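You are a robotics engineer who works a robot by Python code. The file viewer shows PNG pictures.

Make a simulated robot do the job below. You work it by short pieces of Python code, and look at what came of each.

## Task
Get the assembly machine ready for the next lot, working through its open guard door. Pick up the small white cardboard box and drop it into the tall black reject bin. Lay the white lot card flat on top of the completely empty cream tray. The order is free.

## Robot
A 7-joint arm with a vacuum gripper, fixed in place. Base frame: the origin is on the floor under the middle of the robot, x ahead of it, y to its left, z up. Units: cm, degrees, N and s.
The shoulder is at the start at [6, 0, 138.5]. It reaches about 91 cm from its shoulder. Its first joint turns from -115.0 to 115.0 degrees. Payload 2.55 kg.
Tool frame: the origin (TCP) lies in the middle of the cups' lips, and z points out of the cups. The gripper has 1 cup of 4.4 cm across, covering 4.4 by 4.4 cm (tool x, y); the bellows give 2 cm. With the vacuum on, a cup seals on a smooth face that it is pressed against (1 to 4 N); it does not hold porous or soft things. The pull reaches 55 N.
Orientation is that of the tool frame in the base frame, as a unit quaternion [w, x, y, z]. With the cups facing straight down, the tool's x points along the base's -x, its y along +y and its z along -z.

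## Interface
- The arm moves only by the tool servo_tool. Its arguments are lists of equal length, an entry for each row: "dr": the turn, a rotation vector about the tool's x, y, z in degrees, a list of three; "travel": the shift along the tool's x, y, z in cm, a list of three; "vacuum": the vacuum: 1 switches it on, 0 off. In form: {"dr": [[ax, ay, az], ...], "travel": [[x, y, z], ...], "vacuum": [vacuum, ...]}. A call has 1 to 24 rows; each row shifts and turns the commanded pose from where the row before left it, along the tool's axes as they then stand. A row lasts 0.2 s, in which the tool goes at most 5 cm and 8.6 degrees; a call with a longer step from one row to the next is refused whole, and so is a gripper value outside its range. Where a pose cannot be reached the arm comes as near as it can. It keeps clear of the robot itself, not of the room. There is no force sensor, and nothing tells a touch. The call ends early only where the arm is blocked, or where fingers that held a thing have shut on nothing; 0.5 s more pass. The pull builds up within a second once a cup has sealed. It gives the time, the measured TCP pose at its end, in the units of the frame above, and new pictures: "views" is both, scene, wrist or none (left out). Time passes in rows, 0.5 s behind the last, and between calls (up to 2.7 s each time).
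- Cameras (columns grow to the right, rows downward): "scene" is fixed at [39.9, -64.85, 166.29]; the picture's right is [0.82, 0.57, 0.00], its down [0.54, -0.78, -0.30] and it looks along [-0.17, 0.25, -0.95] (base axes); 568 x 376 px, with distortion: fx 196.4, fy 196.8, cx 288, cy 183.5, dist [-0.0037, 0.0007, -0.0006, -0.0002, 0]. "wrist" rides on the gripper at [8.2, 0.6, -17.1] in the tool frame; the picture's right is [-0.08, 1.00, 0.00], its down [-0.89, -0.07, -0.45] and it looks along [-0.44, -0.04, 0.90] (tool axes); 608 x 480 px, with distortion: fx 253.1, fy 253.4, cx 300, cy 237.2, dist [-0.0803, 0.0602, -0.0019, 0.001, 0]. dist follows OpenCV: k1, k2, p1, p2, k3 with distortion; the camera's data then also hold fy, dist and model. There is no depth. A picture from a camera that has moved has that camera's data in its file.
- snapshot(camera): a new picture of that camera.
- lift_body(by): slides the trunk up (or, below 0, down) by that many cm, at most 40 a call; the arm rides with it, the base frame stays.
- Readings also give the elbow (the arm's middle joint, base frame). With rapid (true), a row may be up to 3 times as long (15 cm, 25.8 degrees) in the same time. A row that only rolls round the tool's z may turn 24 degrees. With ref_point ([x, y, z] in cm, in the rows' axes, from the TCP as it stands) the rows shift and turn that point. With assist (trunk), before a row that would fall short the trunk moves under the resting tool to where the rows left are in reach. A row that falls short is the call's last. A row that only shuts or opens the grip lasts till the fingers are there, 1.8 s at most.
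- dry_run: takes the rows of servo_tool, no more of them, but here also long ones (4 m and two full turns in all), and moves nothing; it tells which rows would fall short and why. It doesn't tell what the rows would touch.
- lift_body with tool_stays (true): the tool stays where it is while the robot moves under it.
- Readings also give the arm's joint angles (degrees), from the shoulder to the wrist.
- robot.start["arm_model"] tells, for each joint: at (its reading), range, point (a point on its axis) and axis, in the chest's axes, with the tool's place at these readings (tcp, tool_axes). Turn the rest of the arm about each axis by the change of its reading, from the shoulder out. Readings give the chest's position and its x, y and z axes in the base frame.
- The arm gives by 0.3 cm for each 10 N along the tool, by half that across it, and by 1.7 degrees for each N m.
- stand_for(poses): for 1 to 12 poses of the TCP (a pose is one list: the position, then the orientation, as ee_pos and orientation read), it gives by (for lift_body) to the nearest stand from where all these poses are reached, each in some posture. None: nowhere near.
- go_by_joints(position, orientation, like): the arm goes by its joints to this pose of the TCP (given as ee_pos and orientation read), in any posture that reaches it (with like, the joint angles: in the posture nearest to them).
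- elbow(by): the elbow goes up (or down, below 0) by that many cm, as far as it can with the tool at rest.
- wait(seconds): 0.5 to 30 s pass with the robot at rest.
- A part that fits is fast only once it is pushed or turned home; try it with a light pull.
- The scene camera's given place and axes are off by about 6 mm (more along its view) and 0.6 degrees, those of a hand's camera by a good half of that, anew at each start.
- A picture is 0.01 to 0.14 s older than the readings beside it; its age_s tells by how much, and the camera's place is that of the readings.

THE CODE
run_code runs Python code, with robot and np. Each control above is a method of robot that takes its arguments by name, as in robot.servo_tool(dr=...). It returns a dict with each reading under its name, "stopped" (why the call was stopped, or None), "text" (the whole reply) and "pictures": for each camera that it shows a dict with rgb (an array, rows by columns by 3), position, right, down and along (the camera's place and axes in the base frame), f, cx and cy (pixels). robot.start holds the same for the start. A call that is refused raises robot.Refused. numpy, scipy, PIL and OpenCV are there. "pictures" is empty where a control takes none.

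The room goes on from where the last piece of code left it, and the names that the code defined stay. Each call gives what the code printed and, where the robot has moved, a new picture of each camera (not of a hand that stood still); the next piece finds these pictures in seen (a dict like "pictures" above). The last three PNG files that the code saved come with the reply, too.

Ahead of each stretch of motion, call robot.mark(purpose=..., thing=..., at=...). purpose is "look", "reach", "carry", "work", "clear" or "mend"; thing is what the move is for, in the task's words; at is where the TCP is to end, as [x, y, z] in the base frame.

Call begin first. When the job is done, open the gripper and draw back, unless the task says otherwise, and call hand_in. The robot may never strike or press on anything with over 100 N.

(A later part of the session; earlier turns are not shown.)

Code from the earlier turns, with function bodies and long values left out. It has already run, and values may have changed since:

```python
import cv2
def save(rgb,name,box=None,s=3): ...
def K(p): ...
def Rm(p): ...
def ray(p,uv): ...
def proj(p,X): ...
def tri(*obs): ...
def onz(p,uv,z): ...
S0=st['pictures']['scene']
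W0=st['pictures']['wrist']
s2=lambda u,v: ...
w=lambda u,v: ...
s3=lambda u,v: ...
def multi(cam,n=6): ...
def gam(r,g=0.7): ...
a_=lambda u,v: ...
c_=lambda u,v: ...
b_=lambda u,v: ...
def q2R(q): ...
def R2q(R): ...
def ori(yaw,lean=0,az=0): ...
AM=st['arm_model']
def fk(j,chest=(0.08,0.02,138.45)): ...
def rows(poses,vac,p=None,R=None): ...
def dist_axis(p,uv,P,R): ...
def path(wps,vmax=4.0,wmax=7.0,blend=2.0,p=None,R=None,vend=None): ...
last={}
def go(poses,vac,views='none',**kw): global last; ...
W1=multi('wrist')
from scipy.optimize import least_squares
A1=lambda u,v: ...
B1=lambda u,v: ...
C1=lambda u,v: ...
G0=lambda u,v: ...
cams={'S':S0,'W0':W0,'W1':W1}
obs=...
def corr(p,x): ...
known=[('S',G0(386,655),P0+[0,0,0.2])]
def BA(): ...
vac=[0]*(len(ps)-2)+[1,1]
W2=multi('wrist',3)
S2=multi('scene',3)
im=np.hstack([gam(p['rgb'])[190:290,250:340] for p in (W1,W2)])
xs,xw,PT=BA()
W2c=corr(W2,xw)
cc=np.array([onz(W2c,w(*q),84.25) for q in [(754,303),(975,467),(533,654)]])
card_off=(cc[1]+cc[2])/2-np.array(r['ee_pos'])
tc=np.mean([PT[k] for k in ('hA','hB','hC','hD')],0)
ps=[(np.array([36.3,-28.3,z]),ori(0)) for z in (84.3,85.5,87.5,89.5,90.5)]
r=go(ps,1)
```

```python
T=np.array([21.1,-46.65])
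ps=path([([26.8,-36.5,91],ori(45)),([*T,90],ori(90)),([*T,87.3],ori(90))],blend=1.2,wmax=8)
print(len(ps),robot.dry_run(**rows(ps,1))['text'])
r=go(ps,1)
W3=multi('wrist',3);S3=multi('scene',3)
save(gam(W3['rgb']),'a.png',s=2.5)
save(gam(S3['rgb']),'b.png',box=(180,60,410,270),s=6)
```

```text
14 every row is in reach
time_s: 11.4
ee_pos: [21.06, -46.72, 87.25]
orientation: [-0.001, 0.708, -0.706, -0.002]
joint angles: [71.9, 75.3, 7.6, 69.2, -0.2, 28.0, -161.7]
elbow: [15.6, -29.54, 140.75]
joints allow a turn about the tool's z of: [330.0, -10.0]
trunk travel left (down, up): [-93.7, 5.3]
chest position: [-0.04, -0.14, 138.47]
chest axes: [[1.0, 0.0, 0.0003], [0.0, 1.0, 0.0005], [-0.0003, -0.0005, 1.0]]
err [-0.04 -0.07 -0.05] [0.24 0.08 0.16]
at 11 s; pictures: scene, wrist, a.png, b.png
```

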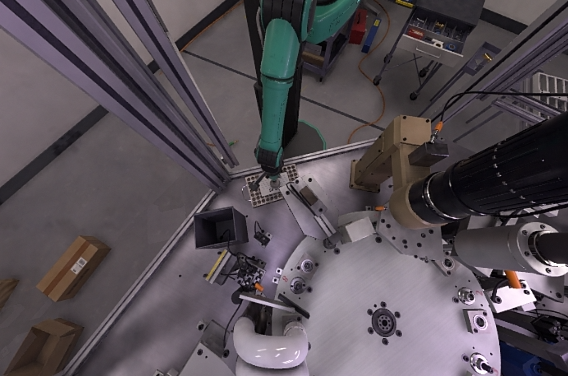

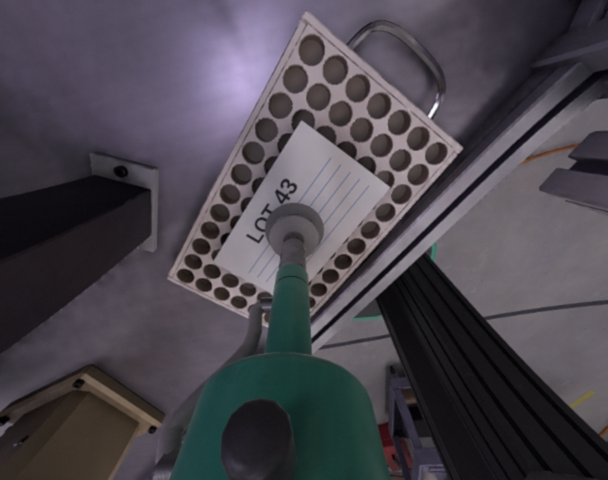

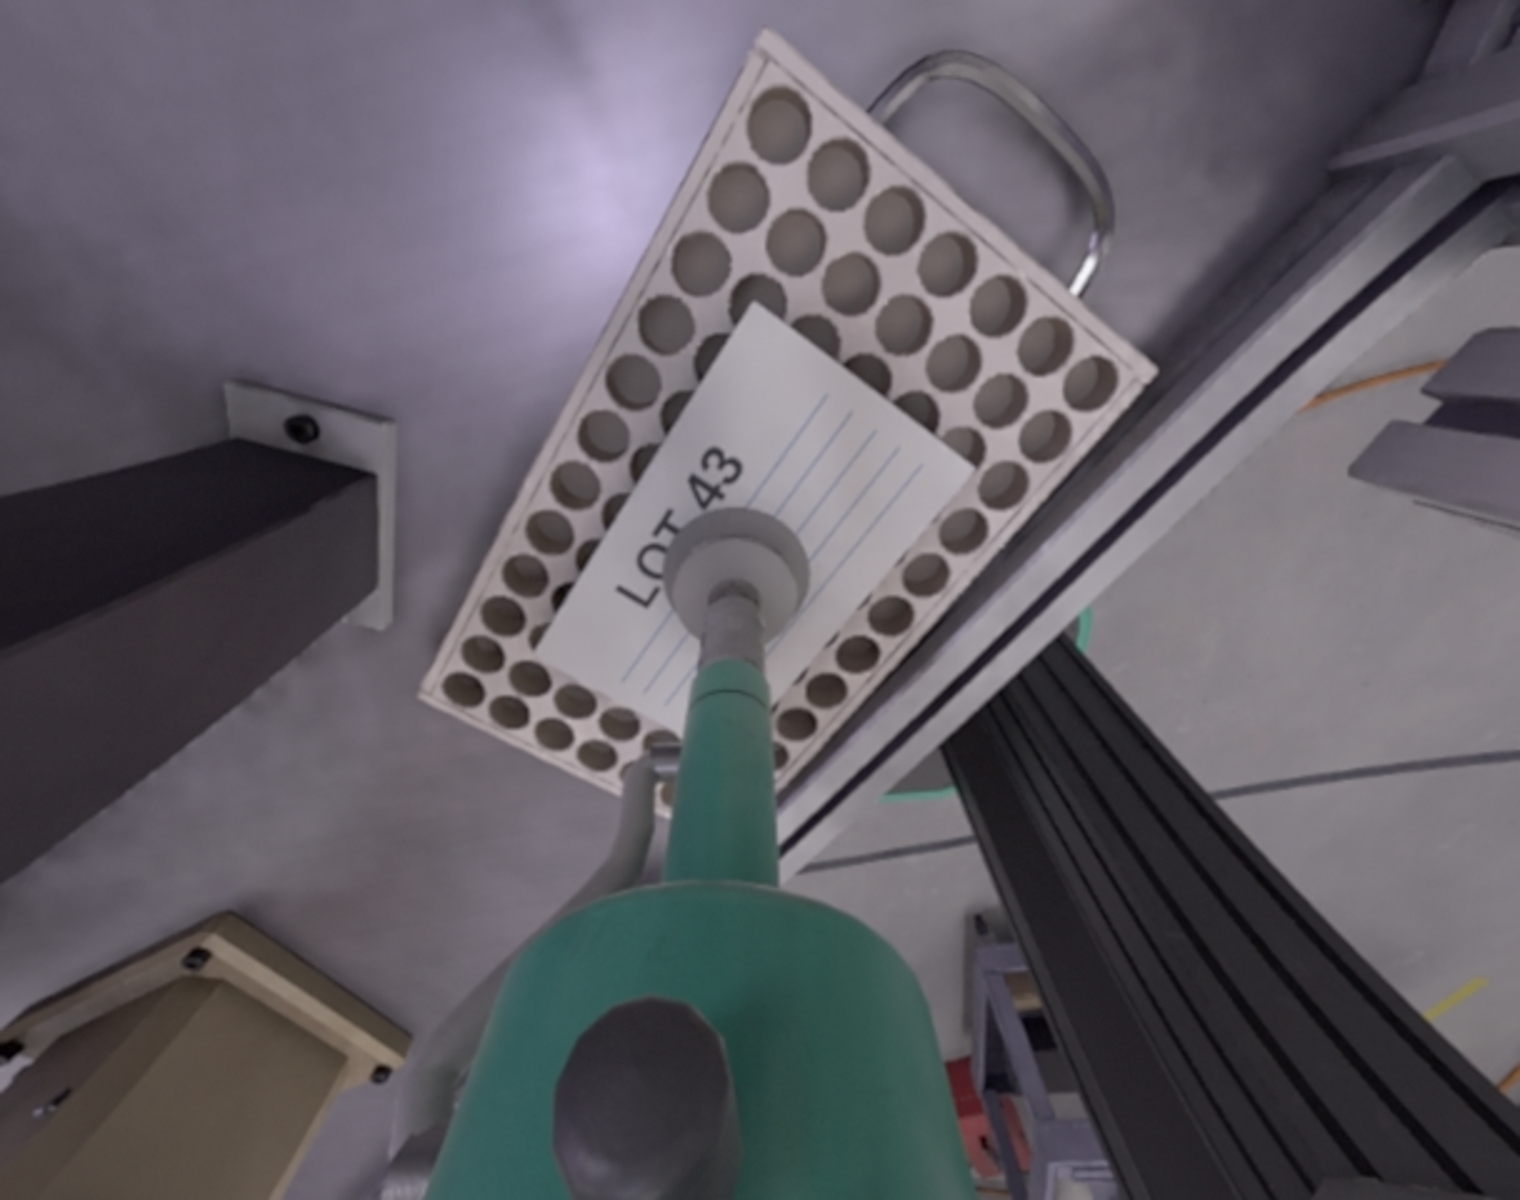

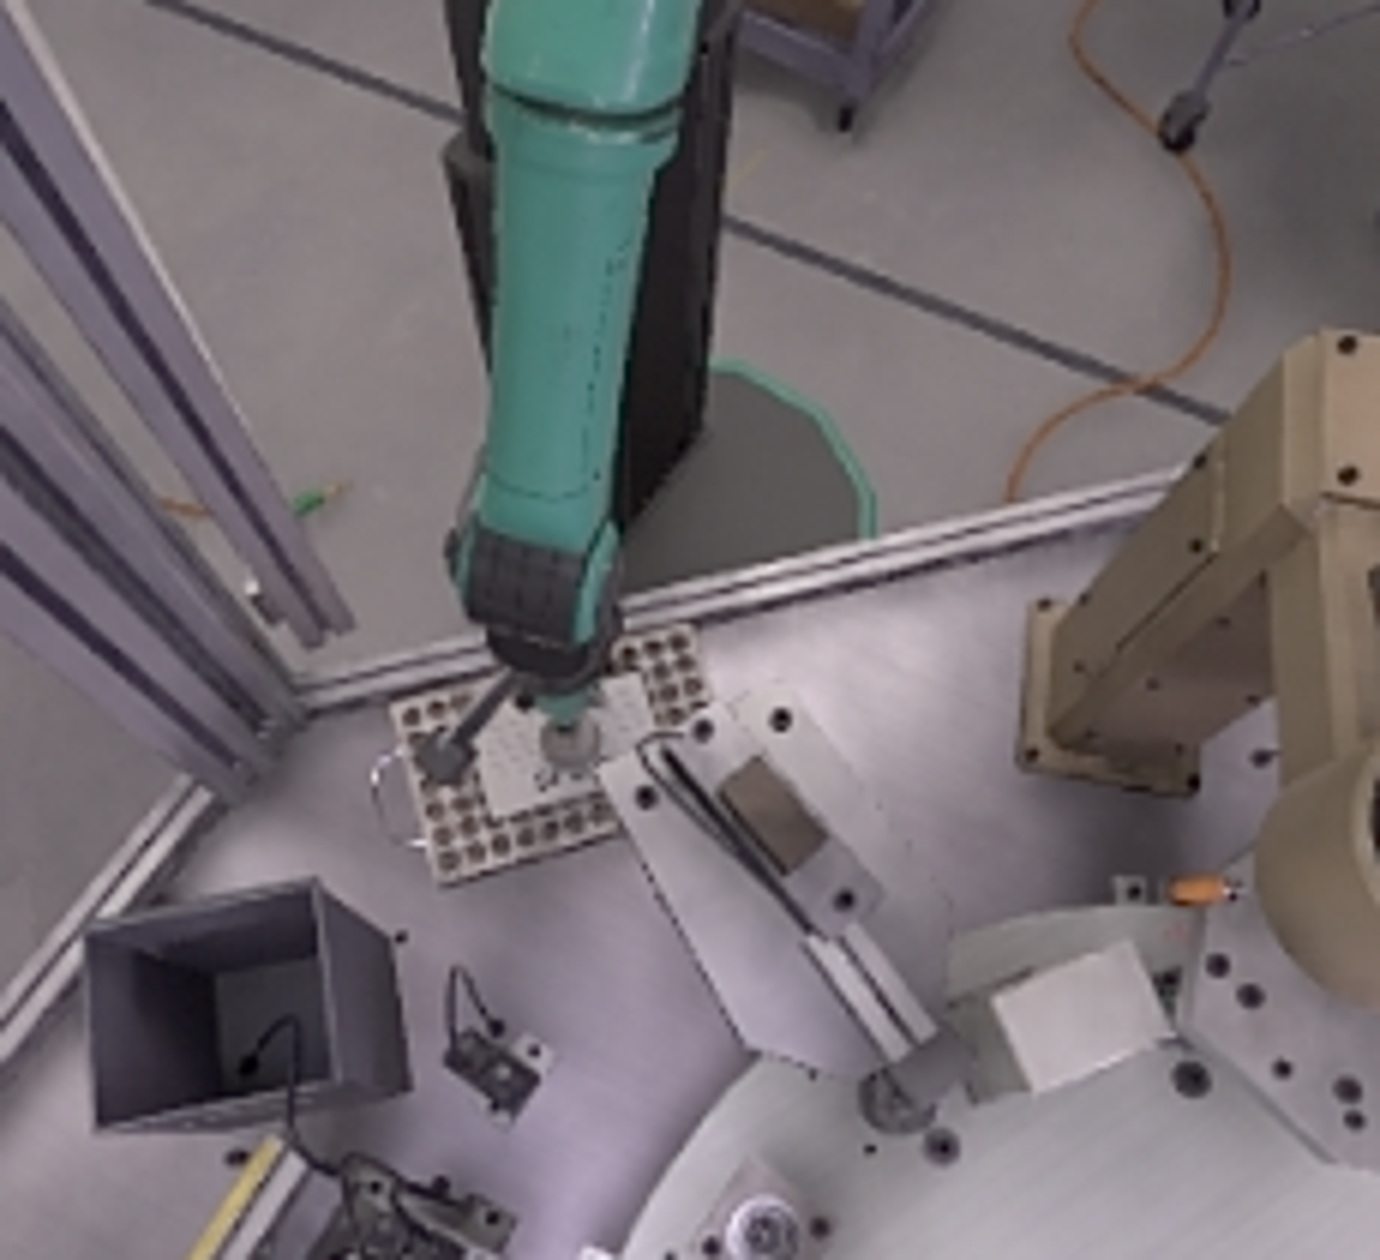

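```python
cams['W3']=W3
obs['hC'].append(('W3',w(779,125)));obs['hA'].append(('W3',w(1090,383)));obs['hD'].append(('W3',w(463,690)))
obs['trayC'].append(('W3',w(766,28)));obs['trayA'].append(('W3',w(1158,372)));obs['trayD'].append(('W3',w(417,695)))
obs['tf2'].append(('W3',w(194,961)));obs['tf1'].append(('W3',w(379,1076)))
obs['pb2'].append(('S',np.array([780/6+180-.5,718/6+60-.5])))
known.append(('S',np.array([569/6+180-.5,745/6+60-.5]),np.array([21.06,-46.72,87.45])))
known.append(('S',np.array([645/6+220-.5,674/6+60-.5]),np.array([36.39,-28.31,84.4])))
xs,xw,PT=BA()
for n,v in PT.items():print(n,v.round(2),[ (proj(corr(cams[c],xs if c=='S' else xw),v)[0]-uv).round(1).tolist() for c,uv in obs[n]])
```

```text
[-0.04 -0.11  0.12  0.11  0.54 -0.34] [ 0.26  0.48 -0.43 -0.09  0.18 -0.12] 48.83043147496899
trayA [  8.88 -51.53  86.19] [[0.7, 0.7], [-0.8, -0.3], [-0.0, 0.1]]
trayB [ 22.78 -34.03  86.25] [[-0.8, 0.2], [1.4, 0.1], [-0.1, -0.0]]
trayC [ 19.63 -59.73  86.7 ] [[-0.3, -0.4], [-0.0, -0.5], [0.0, -0.3], [-0.3, -0.0]]
trayD [ 33.42 -42.3   86.3 ] [[0.5, 0.2], [-0.1, -0.2], [0.0, -0.2], [-0.2, -0.0]]
hB [ 22.95 -35.75  86.7 ] [[-0.2, 0.2], [-0.1, 0.3], [0.2, -0.1]]
hC [ 19.4  -58.    86.53] [[0.1, 0.0], [1.7, -0.2], [-0.2, 0.4], [0.1, -0.0]]
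hD [ 31.5  -42.48  86.44] [[0.2, -0.2], [-0.1, 0.1], [-0.1, 0.4], [0.6, -0.0]]
hA [ 10.87 -51.4   86.33] [[0.6, 0.2], [0.5, 0.1], [0.1, -0.1]]
bin1 [ 10.32 -73.7  103.67] [[-0.2, -0.0], [0.1, 0.0]]
bin2 [ 18.67 -64.44 104.18] [[-0.3, -0.0], [0.1, 0.1]]
bin3 [ 26.46 -72.29 103.69] [[0.4, 0.0], [-0.1, -0.1]]
bin4 [ 17.95 -80.62 104.04] [[0.3, 0.0], [-0.1, -0.1]]
estop [ -8.04 -19.92  26.17] [[-0.1, 0.0], [0.1, 0.0]]
led [  8.45 -19.87  25.45] [[0.1, 0.0], [-0.1, -0.1], [0.0, 0.0]]
deckbolt [ 19.43 -64.3   84.08] [[0.1, 0.5], [0.5, 0.0], [-0.1, -0.1]]
pb1 [ 31.5  -52.22 111.18] [[0.1, -0.0], [-0.1, -0.0]]
pb2 [ 34.65 -45.17 111.18] [[0.0, -0.2], [-0.1, -0.1], [0.0, 0.0], [0.1, 0.1]]
pb3 [ 41.87 -51.67 114.17] [[0.0, -0.2], [-0.5, 0.1], [0.1, -0.0]]
tf1 [ 43.54 -17.49  86.45] [[0.1, -0.0], [0.4, 0.3], [0.3, 1.0], [-0.7, -0.6], [0.1, 1.3]]
tf2 [ 48.6  -28.17  86.27] [[0.5, 0.1], [-0.2, -0.3], [0.0, 0.1]]
tt1 [ 46.92 -18.73 121.05] [[0.1, 0.1], [-0.4, -0.1], [0.1, 0.0]]
tt2 [ 52.54 -15.91 121.1 ] [[0.4, -0.5], [-0.2, -0.2]]
card3 [ 43.64 -29.23  84.35] [[-0.2, 0.1], [0.1, 0.1]]
card4 [ 38.83 -35.14  84.5 ] [[-0.1, -0.1], [0.0, 0.1], [-0.0, -0.0]]
box1 [ 49.44 -51.58 113.8 ] [[-0.0, 0.0], [0.0, 0.0]]
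box2 [ 53.26 -45.95 113.68] [[-0.4, 0.1], [0.1, 0.1]]
box3 [ 56.91 -48.39 113.8 ] [[-0.1, 0.0], [0.0, 0.0]]
box4 [ 53.05 -54.04 113.81] [[-0.2, 0.0], [0.1, 0.1]]
plC2 [ 33.42 -43.08 110.78] [[2.3, 0.1], [0.1, -0.1], [-0.1, -0.0]]
plC1 [ 28.4  -52.4  110.83] [[-0.9, 0.1], [0.2, 0.1]]
plC3 [ 46.37 -48.07 110.95] [[0.2, -0.0], [0.1, -0.7], [-0.1, 0.1]]
center [ 72.68 -65.44 104.68] [[-0.1, 0.0], [0.0, 0.1]]
white1 [ 48.39 -53.88 112.72] [[-0.1, -0.2], [-0.6, -0.1], [0.1, 0.1]]
pr1 [ 55.84 -46.   117.39] [[-0.1, 0.0], [0.0, 0.0]]
pr2 [ 57.51 -46.36 117.38] [[-0.1, 0.0], [0.0, 0.0]]
dialbolt2 [ 61.59 -47.   104.5 ] [[-0.1, 0.0], [0.0, 0.1]]
dialbolt [ 51.73 -70.31 104.58] [[-0.1, 0.0], [0.1, 0.1]]
nest [ 47.73 -65.38 106.03] [[0.8, -0.1], [-0.3, -0.2]]
postbolt [ 36.73 -45.86  85.34] [[-0.1, -0.2], [0.2, 0.3], [-0.0, 0.4]]
at 11 s; pictures: none, as the robot has not moved
```

```python
ps=[(np.array([*T,z]),ori(90)) for z in (86.7,86.4,86.4,86.4)]
r=go(ps,[1,1,1,0])
Sc=corr(S0,xs);W1c=corr(W1,xw);W0c=corr(W0,xw)
def onplane(p,uv,P,n):
    o,d=ray(p,uv);return (o+d*((np.array(P)-o)@n)/(d@n)).round(2)
def onvert(p,uv,xy):
    o,d=ray(p,uv);t=((np.array(xy)-o[:2])@d[:2])/(d[:2]@d[:2]);return (o+t*d).round(2)
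for z in (116.8,117.1):
    c=onz(W1c,B1(563,1340),z);print(z,c,onz(W1c,B1(690,1300),z),onz(W1c,B1(592,1440),z),'bottom',onvert(W1c,B1(615,1245),c[:2]))
    print('  S',[onz(Sc,a_(*q),z) for q in [(945,730),(975,500),(1240,1000)]],onvert(Sc,a_(915,745),c[:2]))
u=(PT['box4']+PT['box3']-PT['box1']-PT['box2']);u[2]=0;u/=np.linalg.norm(u);print(u,np.degrees(np.arctan2(u[1],u[0])))
l=(PT['box2']+PT['box3']-PT['box1']-PT['box4']);print(np.degrees(np.arctan2(l[1],l[0]))-90)
print('box bottom',onplane(W1c,B1(912,757),PT['box2'],u),onplane(W1c,B1(668,668),PT['box2'],u))
print('nest',[onz(W1c,B1(*q),106.0) for q in [(660,645),(855,720)]],[onz(W1c,B1(*q),104.2) for q in [(700,603),(880,678)]])
print('orange',tri((Sc,a_(905,463)),(W1c,B1(698,1280))))
print('pin',onz(W1c,B1(1050,865),104.8),onvert(W1c,B1(1020,940),onz(W1c,B1(1050,865),104.8)[:2]))
print('plate end',[onz(W1c,B1(*q),110.9) for q in [(622,722),(480,793),(400,805)]],[onz(Sc,a_(*q),110.9) for q in [(466,485),(455,680),(440,730),(80,790),(250,840)]])
print('dark block',[onz(W1c,B1(*q),z) for z in (107,109.5) for q in [(492,858),(360,845)]],[onz(Sc,a_(*q),z) for z in (107,109.5) for q in [(520,790),(400,900)]])
```

```text
time_s: 13.2
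ee_pos: [21.12, -46.71, 86.41]
orientation: [-0.001, 0.708, -0.706, -0.002]
joint angles: [71.9, 76.6, 7.6, 68.1, -0.2, 27.8, -161.8]
elbow: [15.83, -29.69, 140.1]
joints allow a turn about the tool's z of: [330.0, -10.0]
trunk travel left (down, up): [-93.7, 5.3]
chest position: [0.03, -0.2, 138.34]
chest axes: [[1.0, 0.0, 0.0], [0.0, 1.0, 0.0012], [0.0, -0.0012, 1.0]]
err [ 0.02 -0.06  0.01] [0.24 0.08 0.16]
116.8 [ 56.91 -49.29 116.8 ] [ 56.02 -46.5  116.8 ] [ 60.8  -50.12 116.8 ] bottom [ 56.88 -49.33 115.36]
  S [array([ 56.32, -48.57, 116.8 ]), array([ 54.67, -43.92, 116.8 ]), array([ 63.58, -49.9 , 116.8 ])] [ 56.4  -48.76 115.43]
117.1 [ 56.21 -48.79 117.1 ] [ 55.34 -46.07 117.1 ] [ 60.01 -49.6  117.1 ] bottom [ 56.18 -48.83 115.69]
  S [array([ 56.22, -48.66, 117.1 ]), array([ 54.58, -44.05, 117.1 ]), array([ 63.44, -49.99, 117.1 ])] [ 56.29 -48.87 115.78]
[ 0.8282528  -0.56035462  0.        ] -34.08032562735035
-34.25526962064684
box bottom [ 53.27 -45.93 106.  ] [ 49.6  -51.36 106.05]
nest [array([ 48.85, -51.3 , 106.  ]), array([ 51.8 , -47.05, 106.  ])] [array([ 49.09, -51.38, 104.2 ]), array([ 52.11, -47.26, 104.2 ])]
orange (array([ 52.8 , -44.52, 117.93]), [[0.1, -0.0], [-0.2, -0.3]])
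pin [ 59.43 -44.02 104.8 ] [ 59.39 -44.1  107.25]
plate end [array([ 46.4 , -48.11, 110.9 ]), array([ 48.25, -52.02, 110.9 ]), array([ 48.44, -53.83, 110.9 ])] [array([ 46.33, -48.08, 110.9 ]), array([ 48.43, -52.15, 110.9 ]), array([ 48.73, -53.32, 110.9 ]), array([ 42.67, -59.18, 110.9 ]), array([ 46.43, -57.89, 110.9 ])]
dark block [array([ 55.18, -57.83, 107.  ]), array([ 54.27, -60.9 , 107.  ]), array([ 52.07, -54.52, 109.5 ]), array([ 51.26, -57.25, 109.5 ])] [array([ 51.69, -52.62, 107.  ]), array([ 50.61, -56.51, 107.  ]), array([ 51.19, -53.13, 109.5 ]), array([ 50.15, -56.85, 109.5 ])]
at 13 s; pictures: scene, wrist
```

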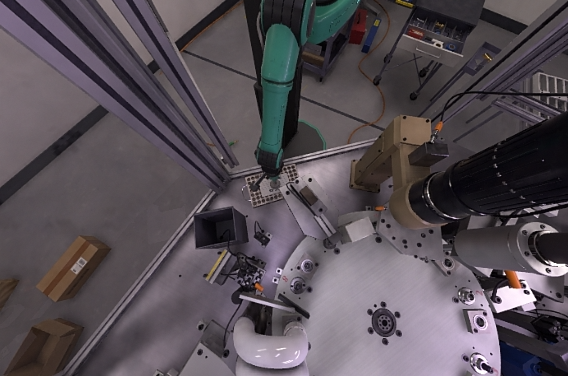

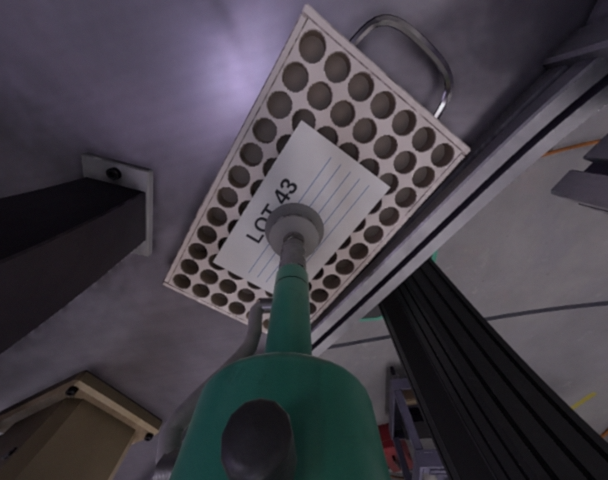

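```python
U=np.array([np.cos(np.radians(-34.15)),np.sin(np.radians(-34.15)),0]);Lf=np.array([-U[1],U[0],0]);O=(PT['box1']+PT['box2'])/2;O[2]=0
loc=lambda u,l,z:O+u*U+l*Lf+[0,0,z]
print('yellow',tri((Sc,s2(275,720)),(W0c,w(145,657))),tri((Sc,s2(160,897)),(W0c,w(20,672))))
print('orange2',tri((Sc,s2(475,942)),(W0c,w(187,820))))
print('sensor',tri((Sc,s2(495,650)),(W0c,w(340,662))))
print('wplate',tri((Sc,s3(720,887)),(W0c,w(72,838))),tri((Sc,s3(925,948)),(W0c,w(275,948))))
W3c=corr(W3,xw)
print('post',onz(W3c,w(1335,165),84.1),onz(Sc,s2(300,295),84.1),onz(Sc,s2(235,385),84.1),'door',tri((Sc,s2(355,205)),(W3c,w(1350,472))))
import matplotlib.path as mpath
OB={
'sensorplate':([(28.4,-52.4),(33.4,-43.1),(46.4,-48.1),(48.4,-52.1),(48.7,-54),(46.4,-58),(42.7,-59.2)],109.5,111.3),
'sensor':([(31.5,-50.8),(33,-47.2),(48.4,-53.7),(47.4,-56.4)],110,115),
'post':([(31,-52),(34,-45.5),(38,-47.3),(35,-53.5)],84,110),
'dial':([(72.7+30.5*np.cos(a),-65.4+30.5*np.sin(a)) for a in np.linspace(0,6.28,48)],100,104.6),
'column':([(44.5,-18.5),(48.8,-27.5),(57,-23.5),(53,-14.5)],84,121.2),
'tanarm':([(49.5,-25),(56,-39),(62,-36),(55,-22)],110,128),
'press':([(59.5+7*np.cos(a),-40+7*np.sin(a)) for a in np.linspace(0,6.28,24)],117,175),
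'pressplate':([(56.2,-48.7),(54.6,-44),(56,-38),(66,-42),(63.4,-50)],115.6,117.5),
'conn':([(52.5,-44.5),(53,-45),(55,-43.5),(54.5,-42.7)],117.3,118.6),
'doorpost':([(4.5,-55),(2.5,-62),(-4,-62),(-2,-49),(2.5,-49)],84,200),
'deck':([(0,-55),(60,15),(120,-50),(0,-120)],0,84.1),
'rail':([(1,-53),(58,15),(60.5,13),(3.5,-55)],84,88),
'yellow':([(26,-76),(26,-86),(40,-86),(40,-70),(30,-72)],84,118),
'bin':([tuple(PT['bin%d'%i][:2]) for i in (1,2,3,4)],84,104.1),
}
def dprism(X,poly,z0,z1):
    P=np.array(poly);Q=np.roll(P,-1,0);D=Q-P
    t=np.clip(((X[:,None,:2]-P)*D).sum(-1)/np.maximum((D*D).sum(-1),1e-9),0,1)
    d=np.linalg.norm(X[:,None,:2]-(P+t[...,None]*D),axis=-1).min(1);d[mpath.Path(P).contains_points(X[:,:2])]=0
    return np.hypot(d,np.maximum(0,np.maximum(z0-X[:,2],X[:,2]-z1)))
TS=[('cup',2.0*np.cos(a),2.0*np.sin(a),z,.2) for a in np.arange(0,6.28,.5) for z in (-.2,-1.5)]+[('stem',0,0,-z,.95) for z in np.arange(2,12)]+[('body',0,0,-z,2.8) for z in np.arange(13,17)]+[('flange',0,0,-z,3.9) for z in np.arange(18,25)]+[('drum',0,0,-27.3,5.3)]+[('cam',8.6,.6,-18,2.3),('cam',5.5,.4,-18.5,1.3),('ej',-4,0,-13,2),('ej',-4,0,-16,2),('hose',0,-2,-8,.6),('hose',0,-3.3,-12,.7),('hose',0,-3.5,-14,.7)]
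TSp=np.array([t[1:4] for t in TS]);TSr=np.array([t[4] for t in TS]);TSn=[t[0] for t in TS]
RG=np.array(AM['range'])
def ik(P,R,j0,chest=(0.05,0,138.4)):
    j0=np.clip(j0,RG[:,0]+.01,RG[:,1]-.01)
    def f(j):
        p,Q=fk(j,chest);return np.r_[p[-1]-P,(Q*R.inv()).as_rotvec()*30,(j-j0)*np.array([1,1,5,1,1,1,1])*.002]
    s=least_squares(f,j0,bounds=(RG[:,0],RG[:,1]));return s.x,np.linalg.norm(s.fun[:6])
def check(ps,j=None,extra=None,skip=()):
    j=np.array(last['joint angles']) if j is None else j
    for P,R in ps:
        j,e=ik(P,R,j);pts,_=fk(j)
        X=np.r_[R.apply(TSp)+P,np.linspace(pts[4],pts[5],8),np.linspace(pts[3],pts[4],4)];rr=np.r_[TSr,[4.5]*8,[7]*4];nn=TSn+['fore']*12
        if extra is not None:X=np.r_[X,R.apply(extra)+P];rr=np.r_[rr,np.zeros(len(extra))];nn=nn+['BOX']*len(extra)
        res=[]
        for k,v in OB.items():
            if k in skip:continue
            d=dprism(X,*v)-rr;i=d.argmin();res.append((round(float(d[i]),1),k,nn[i]))
        print(np.round(P,1),j.round(0),round(e,2),sorted(res)[:2])
    return j
def side(az,lean,roll): return ori(az+roll,lean,az)
RB=side(-34.15,90,160)
wps=[([21.1,-46.0,90],ori(90)),([28.5,-36,95],side(-45,22,140)),([38,-37,103],side(-36,62,152)),(loc(-9,2.0,109.2),RB)]
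ps=path(wps,blend=1.5,wmax=7.5)
jb=check(ps)
print(len(ps),robot.dry_run(**rows(ps,0))['text'])
check([(loc(-4,1.2,109),RB),(loc(-1.5,.3,109),RB),(loc(0,.3,109),RB)],jb)
```

```text
yellow (array([ 26.02, -75.37, 106.49]), [[0.0, -0.0], [-0.1, -0.0]]) (array([ 26.68, -84.35, 106.3 ]), [[0.0, -0.0], [-0.0, -0.0]])
orange2 (array([ 39.74, -76.93, 109.05]), [[0.1, -0.0], [-0.2, -0.1]])
sensor (array([ 31.75, -67.06,  99.37]), [[-0.3, 0.0], [0.5, 0.2]])
wplate (array([ 37.08, -80.34, 112.59]), [[0.1, -0.0], [-0.1, -0.1]]) (array([ 53.6 , -74.69, 110.69]), [[0.7, -0.1], [-0.7, -0.3]])
post [  4.18 -56.14  84.1 ] [  3.04 -55.7   84.1 ] [  3.65 -63.61  84.1 ] door (array([  3.07, -48.36,  86.87]), [[0.0, -0.0], [0.2, -0.3]])
Traceback (most recent call last):
  File "code16", line 10, in <module>
    import matplotlib.path as mpath
ModuleNotFoundError: No module named 'matplotlib'
at 13 s; pictures: none, as the robot has not moved
```

```python
OB={
'sensorplate':([(28.4,-52.4),(33.4,-43.1),(46.4,-48.1),(48.4,-52.1),(48.7,-54),(46.4,-58),(42.7,-59.2)],109.5,111.3),
'sensor':([(31.5,-50.8),(33,-47.2),(48.4,-53.7),(47.4,-56.4)],110,115),
'post':([(31,-52),(34,-45.5),(38,-47.3),(35,-53.5)],84,110),
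'dial':([(72.7+30.5*np.cos(a),-65.4+30.5*np.sin(a)) for a in np.linspace(0,6.28,48)],100,104.6),
'column':([(44.5,-18.5),(48.8,-27.5),(57,-23.5),(53,-14.5)],84,121.2),
'tanarm':([(49.5,-25),(56,-39),(62,-36),(55,-22)],110,128),
'press':([(59.5+7*np.cos(a),-40+7*np.sin(a)) for a in np.linspace(0,6.28,24)],117,175),
'pressplate':([(56.2,-48.7),(54.6,-44),(56,-38),(66,-42),(63.4,-50)],115.6,117.5),
'conn':([(52.5,-44.5),(53,-45),(55,-43.5),(54.5,-42.7)],117.3,118.6),
'doorpost':([(4.5,-55),(4.5,-64),(-4,-64),(-2,-48),(3.5,-48)],84,200),
'deck':([(0,-55),(60,15),(120,-50),(0,-120)],0,84.1),
'rail':([(1,-53),(58,15),(60.5,13),(3.5,-55)],84,88),
'yellow':([(26,-75),(26,-86),(40,-86),(40,-70),(30,-72)],84,109),
'bin':([tuple(PT['bin%d'%i][:2]) for i in (1,2,3,4)],84,104.1),
}
def dprism(X,poly,z0,z1):
    c=np.array(poly,np.float32)
    d=np.array([max(0,-cv2.pointPolygonTest(c,(float(x[0]),float(x[1])),True)) for x in X])
    return np.hypot(d,np.maximum(0,np.maximum(z0-X[:,2],X[:,2]-z1)))
TS=[('cup',2.0*np.cos(a),2.0*np.sin(a),z,.2) for a in np.arange(0,6.28,.5) for z in (-.2,-1.5)]+[('stem',0,0,-z,.95) for z in np.arange(2,12)]+[('body',0,0,-z,2.8) for z in np.arange(13,17)]+[('flange',0,0,-z,3.9) for z in np.arange(18,25)]+[('drum',0,0,-27.3,5.3)]+[('cam',8.6,.6,-18,2.3),('cam',5.5,.4,-18.5,1.3),('ej',-4,0,-13,2),('ej',-4,0,-16,2),('hose',0,-2,-8,.6),('hose',0,-3.3,-12,.7),('hose',0,-3.5,-14,.7)]
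TSp=np.array([t[1:4] for t in TS]);TSr=np.array([t[4] for t in TS]);TSn=[t[0] for t in TS]
RG=np.array(AM['range'])
def ik(P,R,j0,chest=(0.05,0,138.4)):
    j0=np.clip(j0,RG[:,0]+.01,RG[:,1]-.01)
    def f(j):
        p,Q=fk(j,chest);return np.r_[p[-1]-P,(Q*R.inv()).as_rotvec()*30,(j-j0)*np.array([1,1,5,1,1,1,1])*.002]
    s=least_squares(f,j0,bounds=(RG[:,0],RG[:,1]));return s.x,np.linalg.norm(s.fun[:6])
def check(ps,j=None,extra=None,skip=()):
    j=np.array(last['joint angles']) if j is None else j
    for P,R in ps:
        j,e=ik(P,R,j);pts,_=fk(j)
        X=np.r_[R.apply(TSp)+P,np.linspace(pts[4],pts[5],8),np.linspace(pts[3],pts[4],4)];rr=np.r_[TSr,[4.5]*8,[7]*4];nn=TSn+['fore']*12
        if extra is not None:X=np.r_[X,R.apply(extra)+P];rr=np.r_[rr,np.zeros(len(extra))];nn=nn+['BOX']*len(extra)
        res=[]
        for k,v in OB.items():
            if k in skip:continue
            d=dprism(X,*v)-rr;i=d.argmin();res.append((round(float(d[i]),1),k,nn[i]))
        print(np.round(P,1),j.round(0),round(e,2),sorted(res)[:2])
    return j
def side(az,lean,roll): return ori(az+roll,lean,az)
RB=side(-34.15,90,160)
wps=[([21.1,-46.0,90],ori(90)),([28.5,-36,95],side(-45,22,140)),([38,-37,103],side(-36,62,152)),(loc(-9,2.0,109.2),RB)]
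ps=path(wps,blend=1.5,wmax=7.5)
jb=check(ps)
print(len(ps),robot.dry_run(**rows(ps,0))['text'])
check([(loc(-4,1.2,109),RB),(loc(-1.5,.3,109),RB),(loc(0,.3,109),RB)],jb)
```

```text
[ 21.1 -46.3  87.9] [  72.   73.    8.   72.    0.   27. -162.] 0.0 [(3.8, 'deck', 'cup'), (4.8, 'sensorplate', 'drum')]
[ 21.8 -45.1  90.3] [  71.   67.    8.   81.    2.   22. -164.] 0.0 [(5.4, 'sensorplate', 'cam'), (6.0, 'rail', 'cup')]
[ 23.9 -42.2  91.9] [  69.   46.   38.   74.   12.   14. -172.] 0.17 [(5.2, 'sensorplate', 'cam'), (6.4, 'rail', 'cup')]
[ 26.1 -39.2  93.4] [  66.   15.   95.   37.   14.   19. -172.] 0.26 [(6.6, 'sensorplate', 'cam'), (7.1, 'rail', 'cup')]
[ 28.2 -36.6  94.8] [  60.    7.   95.   51.   18.    8. -172.] 1.75 [(8.0, 'rail', 'cup'), (8.1, 'sensorplate', 'cam')]
[ 29.9 -36.2  96.2] [  62.    7.   89.   66.  -47.  -11. -112.] 0.01 [(8.3, 'post', 'cup'), (9.0, 'sensorplate', 'cam')]
[ 31.5 -36.3  97.6] [  61.    5.   90.   69.  -33.  -20. -128.] 0.0 [(7.7, 'post', 'cup'), (9.7, 'sensorplate', 'cam')]
[ 33.1 -36.5  98.9] [  61.    5.   90.   71.  -28.  -29. -136.] 0.0 [(7.3, 'post', 'cup'), (9.9, 'sensorplate', 'cup')]
[ 34.7 -36.7 100.2] [  61.    6.   90.   72.  -27.  -38. -141.] 0.0 [(7.0, 'post', 'cup'), (8.8, 'sensorplate', 'cup')]
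[ 36.3 -36.8 101.6] [  61.    9.   90.   71.  -27.  -46. -144.] 0.0 [(7.0, 'post', 'cup'), (8.1, 'sensorplate', 'cup')]
[ 37.9 -37.1 102.9] [  61.   13.   90.   69.  -27.  -54. -147.] 0.0 [(7.1, 'post', 'cup'), (7.4, 'sensorplate', 'cup')]
[ 39.7 -38.2 104.5] [  61.   17.   91.   64.  -27.  -61. -150.] 0.0 [(6.3, 'sensorplate', 'cup'), (6.9, 'post', 'cup')]
[ 41.5 -39.5 106. ] [  60.   23.   91.   57.  -26.  -67. -152.] 0.0 [(5.0, 'sensorplate', 'cup'), (6.4, 'post', 'cup')]
[ 43.2 -40.8 107.6] [  59.   29.   90.   49.  -25.  -73. -153.] 0.0 [(3.9, 'sensorplate', 'cup'), (6.2, 'post', 'cup')]
[ 44.4 -41.6 108.7] [  59.   34.   90.   43.  -25.  -75. -154.] 0.0 [(3.3, 'sensorplate', 'cup'), (6.2, 'post', 'cup')]
[ 45.  -42.1 109.2] [  59.   36.   90.   39.  -25.  -77. -154.] 0.0 [(3.1, 'sensorplate', 'cup'), (6.3, 'dial', 'cup')]
16 would fall short: row 5, 6, 7, 8, 9, 10, 11, 12 (row 5: joint 3, 7 at its end (1 is at the shoulder); short by 2.3 cm and 5.0 degrees; another posture of the arm reaches the last pose; with assist the robot looks for a place from which the rows are in reach)
[ 48.7 -45.5 109. ] [  56.   44.   89.   23.  -24.  -68. -150.] 0.0 [(1.3, 'sensorplate', 'cup'), (2.4, 'dial', 'cup')]
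[ 50.3 -47.7 109. ] [  56.   50.   88.   12.  -25.  -62. -148.] 0.0 [(1.0, 'sensorplate', 'cup'), (2.2, 'dial', 'cup')]
[ 51.5 -48.5 109. ] [  55.   53.   87.    5.  -25.  -59. -146.] 0.0 [(1.6, 'sensorplate', 'body'), (2.2, 'dial', 'cup')]
at 13 s; pictures: scene, wrist
```

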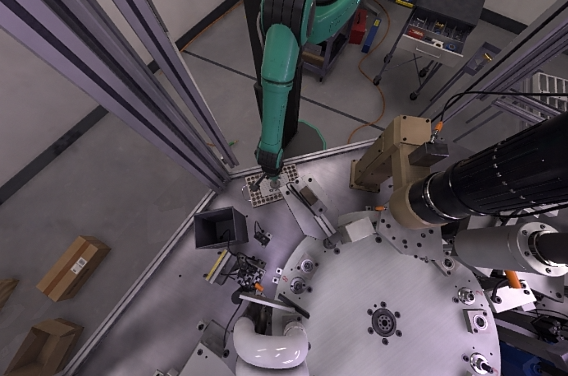

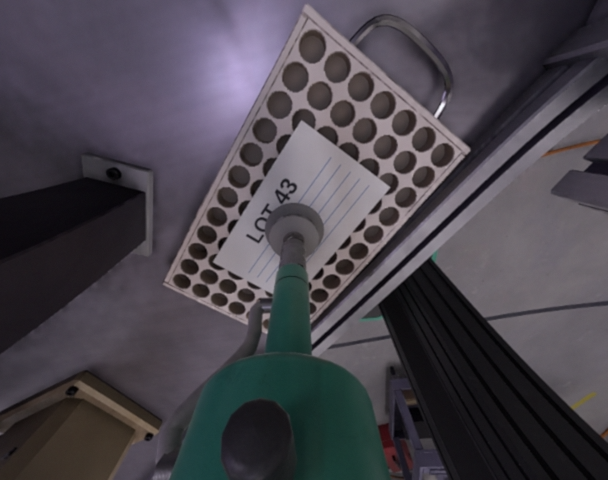

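```python
j0=np.array(last['joint angles'])
Ppre=loc(-8,1.8,109.2)
j1,e=ik(np.array([21.1,-46.2,89.5]),ori(90),j0)
j2,e=ik(Ppre,RB,np.array([59,70,8,90,-25,-70,-154.]));print(j1.round(1),j2.round(1),e)
wps=[([21.1,-46.2,89.5],ori(90))]
for t in np.linspace(0,1,13)[1:-1]:
    j=j1+(j2-j1)*t
    s=np.clip((t-.38)/.62,0,1);s=s*s*(3-2*s)*.5+s*.5
    j[4]=j2[4]*s;j[6]=j1[6]+(j2[6]-j1[6])*s
    j[1]-=6*np.sin(np.pi*t)
    p,R=fk(j,(0.05,0,138.4));wps.append((p[-1],R))
wps.append((Ppre,RB))
ps=path(wps,blend=1.0,wmax=7.5)
jb=check(ps)
print(len(ps),robot.dry_run(**rows(ps,0))['text'])
binc=np.mean([PT['bin%d'%i] for i in (1,2,3,4)],0);print(binc)
RN=side(-80,90,160)
ex=[(loc(0.3,.3,109),RB),(loc(-8,3,110),RB),(loc(-9,2,121),RB),([18,-70.6,121],RN),([18,-70.6,106.5],RN)]
print(robot.dry_run(**rows(ps+ex,0))['text'])
check(ex,jb)
```

```text
[ 7.200e+01  7.060e+01  7.700e+00  7.440e+01  1.000e-01  2.720e+01
 -1.621e+02] [  58.2   74.4    8.4  101.5  -24.1  -94.  -161.8] 0.00033573701587773
[ 21.1 -46.5  87.9] [  72.   74.    8.   71.    0.   27. -162.] 0.0 [(3.8, 'deck', 'cup'), (4.7, 'sensorplate', 'drum')]
[ 21.7 -47.1  89.7] [  72.   70.    8.   75.    0.   24. -162.] 0.0 [(5.2, 'sensorplate', 'flange'), (5.5, 'deck', 'cup')]
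[ 23.4 -49.5  90.3] [  71.   69.    8.   77.    0.   17. -162.] 0.0 [(4.2, 'sensorplate', 'flange'), (5.7, 'post', 'hose')]
[ 25.1 -51.8  91.2] [  70.   68.    8.   79.    0.    9. -162.] 0.0 [(3.2, 'sensorplate', 'flange'), (3.8, 'post', 'cup')]
[ 26.8 -53.8  92.4] [  69.   68.    8.   81.    1.    1. -163.] 0.0 [(2.3, 'sensorplate', 'flange'), (2.4, 'post', 'cup')]
[ 28.5 -55.6  93.9] [  68.   67.    8.   82.   -0.   -8. -162.] 0.0 [(1.5, 'post', 'hose'), (1.5, 'sensorplate', 'flange')]
[ 30.3 -57.   95.6] [  67.   66.    8.   84.   -0.  -16. -162.] 0.0 [(0.1, 'post', 'hose'), (0.8, 'sensorplate', 'flange')]
[ 32.  -57.8  97.3] [  66.   66.    8.   86.   -1.  -25. -162.] 0.0 [(-0.5, 'post', 'hose'), (0.1, 'sensorplate', 'body')]
[ 34.  -58.1  98.9] [  65.   66.    8.   88.   -4.  -33. -162.] 0.0 [(-0.7, 'post', 'stem'), (-0.7, 'sensorplate', 'body')]
[ 36.1 -57.6 100.5] [  64.   67.    8.   90.   -6.  -41. -162.] 0.0 [(-1.3, 'sensorplate', 'body'), (-0.9, 'post', 'stem')]
[ 38.3 -56.4 101.9] [  63.   67.    8.   92.   -9.  -50. -162.] 0.0 [(-1.7, 'sensorplate', 'body'), (-1.4, 'post', 'body')]
[ 40.4 -54.6 103.3] [  62.   68.    8.   94.  -13.  -58. -162.] 0.0 [(-1.9, 'sensorplate', 'body'), (-1.7, 'post', 'body')]
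[ 42.4 -52.2 104.6] [  61.   69.    9.   95.  -16.  -66. -162.] 0.0 [(-1.8, 'sensorplate', 'body'), (-0.9, 'post', 'stem')]
[ 44.1 -49.3 106. ] [  60.   71.    9.   97.  -19.  -75. -162.] 0.0 [(-0.2, 'sensorplate', 'body'), (1.6, 'post', 'stem')]
[ 45.2 -46.1 107.5] [  59.   72.    9.   99.  -22.  -84. -162.] 0.0 [(0.4, 'sensorplate', 'cup'), (3.4, 'dial', 'cup')]
[ 45.6 -43.9 108.6] [  59.   74.    9.  101.  -23.  -91. -162.] 0.0 [(1.6, 'sensorplate', 'cup'), (4.7, 'dial', 'cup')]
[ 45.7 -42.8 109.2] [  58.   74.    9.  101.  -24.  -94. -162.] 0.0 [(2.7, 'sensorplate', 'cup'), (5.4, 'dial', 'cup')]
17 every row is in reach
[ 18.34947713 -72.7636669  103.89717331]
every row is in reach
[ 51.8 -48.7 109. ] [  55.   77.    8.   84.  -22.  -80. -156.] 0.0 [(1.6, 'sensorplate', 'body'), (2.2, 'dial', 'cup')]
[ 46.4 -41.8 110. ] [  56.   73.    9.  103.  -22.  -95. -162.] 0.0 [(3.8, 'sensorplate', 'cup'), (5.9, 'dial', 'cup')]
[ 45.  -42.1 121. ] [  59.   52.    9.  119.  -24.  -90. -160.] 0.0 [(6.4, 'press', 'cup'), (7.7, 'conn', 'cup')]
[ 18.  -70.6 121. ] [  81.   59.    8.   91.   -1.  -69. -160.] 0.0 [(4.8, 'doorpost', 'cam'), (11.4, 'sensorplate', 'ej')]
[ 18.  -70.6 106.5] [  81.   85.    8.   69.   -1.  -72. -160.] 0.0 [(0.2, 'bin', 'cup'), (4.8, 'doorpost', 'cam')]
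at 13 s; pictures: scene, wrist
```

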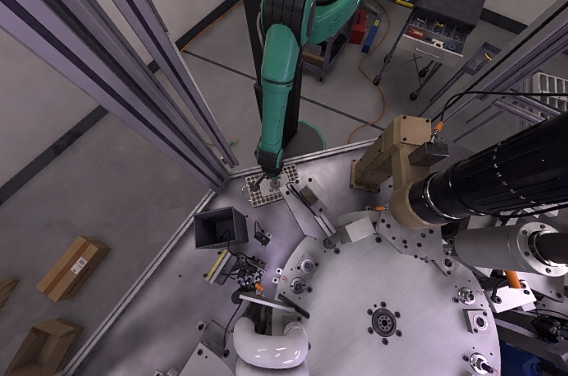

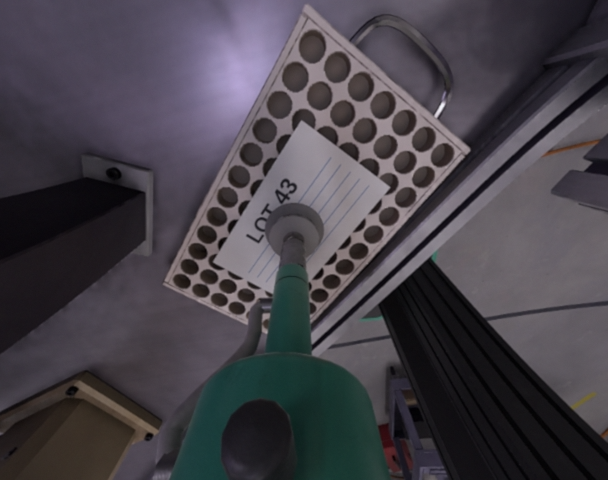

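```python
from scipy.interpolate import PchipInterpolator
key=np.array([[21.1,-46.2,89.3],[23.8,-40.5,92.5],[28,-36.5,96],[36.5,-36.5,103],Ppre]);tk=[0,.2,.4,.7,1]
cs=PchipInterpolator(tk,key);ln=PchipInterpolator(tk,[0,12,29,60,90]);wt=PchipInterpolator(tk,[0,0,.1,.55,1])
wps=[]
for t in np.linspace(0,1,21):
    P=cs(t);a0=np.degrees(np.arctan2(P[1],P[0]-6.1));az=a0+(-34.15-a0)*wt(t)
    wps.append((P,side(az,float(ln(t)),162-2*t)))
ps=path(wps,blend=1.0,wmax=7.5)
jb=check(ps)
print(len(ps),robot.dry_run(**rows(ps,0))['text'])
```

```text
[ 21.1 -46.4  87.9] [  72.   73.    8.   72.    0.   27. -162.] 0.0 [(3.8, 'deck', 'cup'), (4.8, 'sensorplate', 'drum')]
[ 21.6 -44.7  90. ] [  71.   67.    8.   82.    0.   20. -162.] 0.0 [(5.2, 'sensorplate', 'cam'), (5.5, 'rail', 'cup')]
[ 23.1 -41.7  91.7] [  68.   61.    8.   97.    1.    5. -162.] 0.0 [(5.6, 'rail', 'cup'), (5.6, 'sensorplate', 'cam')]
[ 24.6 -39.3  93.3] [  65.   56.    8.  108.   -1.   -9. -161.] 0.0 [(6.3, 'rail', 'cup'), (7.0, 'sensorplate', 'cam')]
[ 26.2 -37.5  94.5] [  62.   54.    8.  116.   -2.  -21. -161.] 0.0 [(7.1, 'rail', 'cup'), (8.3, 'sensorplate', 'cam')]
[ 27.8 -36.6  95.9] [  60.   54.    9.  121.   -3.  -32. -162.] 0.0 [(8.5, 'rail', 'cup'), (9.0, 'post', 'cup')]
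[ 29.5 -36.5  97.3] [  59.   54.    9.  124.   -5.  -42. -162.] 0.0 [(8.3, 'post', 'cup'), (10.3, 'rail', 'cup')]
[ 31.3 -36.5  98.8] [  59.   55.    9.  126.   -8.  -52. -163.] 0.0 [(7.8, 'post', 'cup'), (10.3, 'sensorplate', 'cup')]
[ 33.1 -36.5 100.3] [  59.   57.    9.  127.  -11.  -60. -164.] 0.0 [(7.4, 'post', 'cup'), (8.9, 'sensorplate', 'cup')]
[ 34.9 -36.5 101.8] [  59.   59.    9.  127.  -13.  -69. -165.] 0.0 [(7.3, 'post', 'cup'), (8.0, 'sensorplate', 'cup')]
[ 36.9 -36.6 103.3] [  59.   61.    9.  126.  -16.  -77. -166.] 0.0 [(7.3, 'sensorplate', 'cup'), (7.4, 'post', 'cup')]
[ 39.  -37.2 104.8] [  58.   64.    9.  122.  -18.  -84. -166.] 0.0 [(6.7, 'sensorplate', 'cup'), (7.5, 'post', 'cup')]
[ 41.2 -38.6 106.3] [  58.   67.    9.  117.  -21.  -88. -165.] 0.0 [(5.6, 'sensorplate', 'cup'), (7.1, 'post', 'cup')]
[ 43.4 -40.6 107.8] [  58.   71.    9.  110.  -23.  -92. -164.] 0.0 [(4.1, 'sensorplate', 'cup'), (6.5, 'post', 'cup')]
[ 45.  -42.  108.7] [  58.   73.    9.  104.  -24.  -93. -163.] 0.0 [(3.1, 'sensorplate', 'cup'), (6.3, 'dial', 'cup')]
[ 45.7 -42.8 109.2] [  58.   74.    9.  101.  -24.  -94. -162.] 0.0 [(2.7, 'sensorplate', 'cup'), (5.4, 'dial', 'cup')]
16 every row is in reach
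at 13 s; pictures: scene, wrist
```

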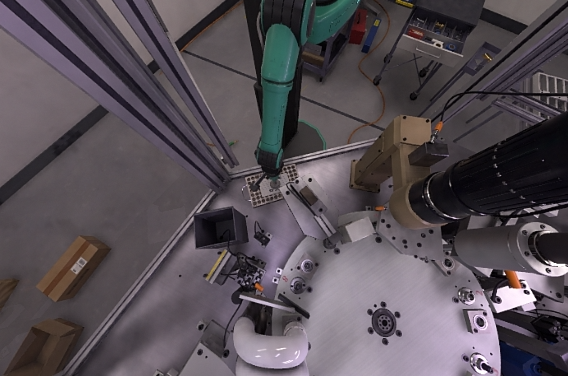

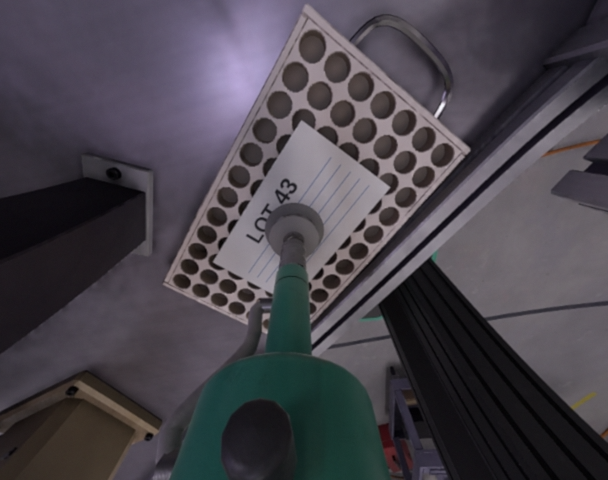

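```python
robot.mark(purpose='clear',thing='white lot card',at=[21.1,-46.2,89.3])
r=go([(np.array([21.1,-46.65,87.0]),ori(90)),(np.array([21.1,-46.5,88.3]),ori(90)),(np.array([21.1,-46.2,89.3]),ori(90))],0)
```

```text
time_s: 14.4
ee_pos: [21.11, -46.18, 89.18]
orientation: [-0.001, 0.708, -0.706, -0.002]
joint angles: [71.7, 70.5, 8.7, 73.6, -0.2, 27.3, -161.6]
elbow: [15.61, -29.11, 143.07]
joints allow a turn about the tool's z of: [330.0, -10.0]
trunk travel left (down, up): [-93.7, 5.3]
chest position: [0.03, -0.2, 138.34]
chest axes: [[1.0, 0.0, 0.0], [0.0, 1.0, 0.0012], [0.0, -0.0012, 1.0]]
err [ 0.01  0.02 -0.12] [0.24 0.08 0.16]
at 14 s; pictures: scene, wrist
```

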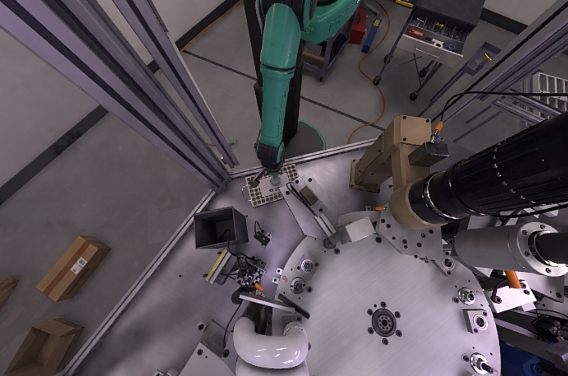

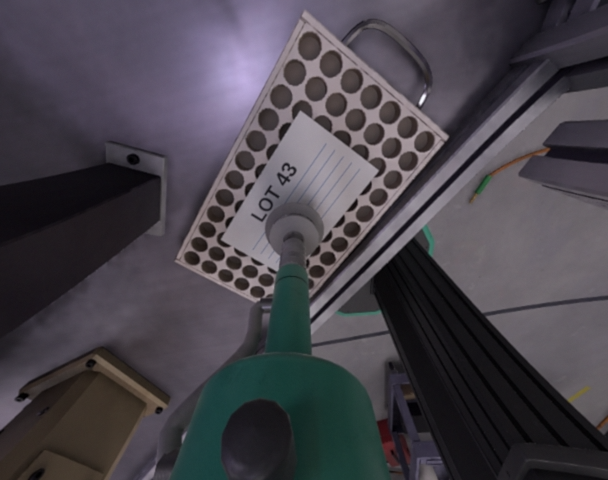

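```python
ps=path(wps[1:],blend=1.0,wmax=7.0)
jb=check(ps)
d=robot.dry_run(**rows(ps,0))['text'];print(len(ps),d)
if d.startswith('every'):
    robot.mark(purpose='reach',thing='small white cardboard box',at=loc(0,.3,109).round(1).tolist())
    r=go(ps,0)
    W4=multi('wrist',4);S4=multi('scene',4)
    save(gam(W4['rgb']),'a.png',s=2.5)
    save(gam(W4['rgb']),'c.png',box=(200,90,440,290),s=6)
    save(gam(S4['rgb']),'b.png',box=(180,60,410,270),s=6)
```

```text
[ 21.6 -44.9  90. ] [  71.   67.    9.   81.    0.   21. -162.] 0.0 [(5.3, 'sensorplate', 'cam'), (5.6, 'rail', 'cup')]
[ 22.7 -42.4  91.3] [  69.   61.    9.   93.    0.    9. -162.] 0.0 [(5.3, 'sensorplate', 'cam'), (5.5, 'rail', 'cup')]
[ 24.2 -40.   92.8] [  66.   57.    9.  105.   -1.   -4. -161.] 0.0 [(6.0, 'rail', 'cup'), (6.5, 'sensorplate', 'cam')]
[ 25.6 -38.1  94.1] [  63.   54.    9.  113.   -1.  -16. -161.] 0.0 [(6.8, 'rail', 'cup'), (7.8, 'sensorplate', 'cam')]
[ 27.1 -36.8  95.3] [  61.   53.   10.  119.   -3.  -28. -161.] 0.0 [(7.8, 'rail', 'cup'), (9.0, 'sensorplate', 'cam')]
[ 28.7 -36.5  96.6] [  60.   53.   10.  123.   -4.  -37. -162.] 0.0 [(8.6, 'post', 'cup'), (9.4, 'rail', 'cup')]
[ 30.3 -36.5  98. ] [  59.   54.   10.  125.   -6.  -46. -162.] 0.0 [(8.0, 'post', 'cup'), (11.0, 'sensorplate', 'cam')]
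[ 32.  -36.5  99.4] [  59.   55.   10.  126.   -9.  -55. -163.] 0.0 [(7.6, 'post', 'cup'), (9.7, 'sensorplate', 'cup')]
[ 33.7 -36.5 100.8] [  59.   57.   10.  127.  -12.  -63. -164.] 0.0 [(7.3, 'post', 'cup'), (8.6, 'sensorplate', 'cup')]
[ 35.5 -36.5 102.2] [  59.   59.   10.  126.  -14.  -71. -165.] 0.0 [(7.3, 'post', 'cup'), (7.7, 'sensorplate', 'cup')]
[ 37.4 -36.7 103.6] [  59.   62.   10.  124.  -17.  -78. -166.] 0.0 [(7.2, 'sensorplate', 'cup'), (7.4, 'post', 'cup')]
[ 39.4 -37.4 105.1] [  58.   64.   10.  121.  -19.  -84. -166.] 0.0 [(6.5, 'sensorplate', 'cup'), (7.5, 'post', 'cup')]
[ 41.4 -38.8 106.5] [  58.   67.   10.  116.  -21.  -89. -165.] 0.0 [(5.4, 'sensorplate', 'cup'), (7.1, 'post', 'cup')]
[ 43.6 -40.7 107.8] [  58.   70.   10.  109.  -23.  -92. -164.] 0.0 [(4.0, 'sensorplate', 'cup'), (6.5, 'post', 'cup')]
[ 45.  -42.1 108.8] [  58.   72.   10.  104.  -24.  -93. -162.] 0.0 [(3.1, 'sensorplate', 'cup'), (6.2, 'dial', 'cup')]
[ 45.7 -42.8 109.2] [  58.   74.   10.  101.  -24.  -94. -162.] 0.0 [(2.7, 'sensorplate', 'cup'), (5.4, 'dial', 'cup')]
16 every row is in reach
time_s: 18.4
ee_pos: [45.75, -42.7, 109.07]
orientation: [0.087, 0.629, -0.322, 0.702]
joint angles: [57.7, 62.2, 32.8, 85.8, -23.5, -90.9, -160.3]
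elbow: [21.7, -24.72, 140.77]
joints allow a turn about the tool's z of: [330.0, -10.0]
trunk travel left (down, up): [-93.7, 5.3]
chest position: [0.06, -0.12, 138.37]
chest axes: [[1.0, 0.0, -0.0004], [0.0, 1.0, 0.0006], [0.0004, -0.0006, 1.0]]
err [ 0.01  0.08 -0.13] [ 0.   -0.07 -0.02]
at 18 s; pictures: scene, wrist, a.png, c.png, b.png
```

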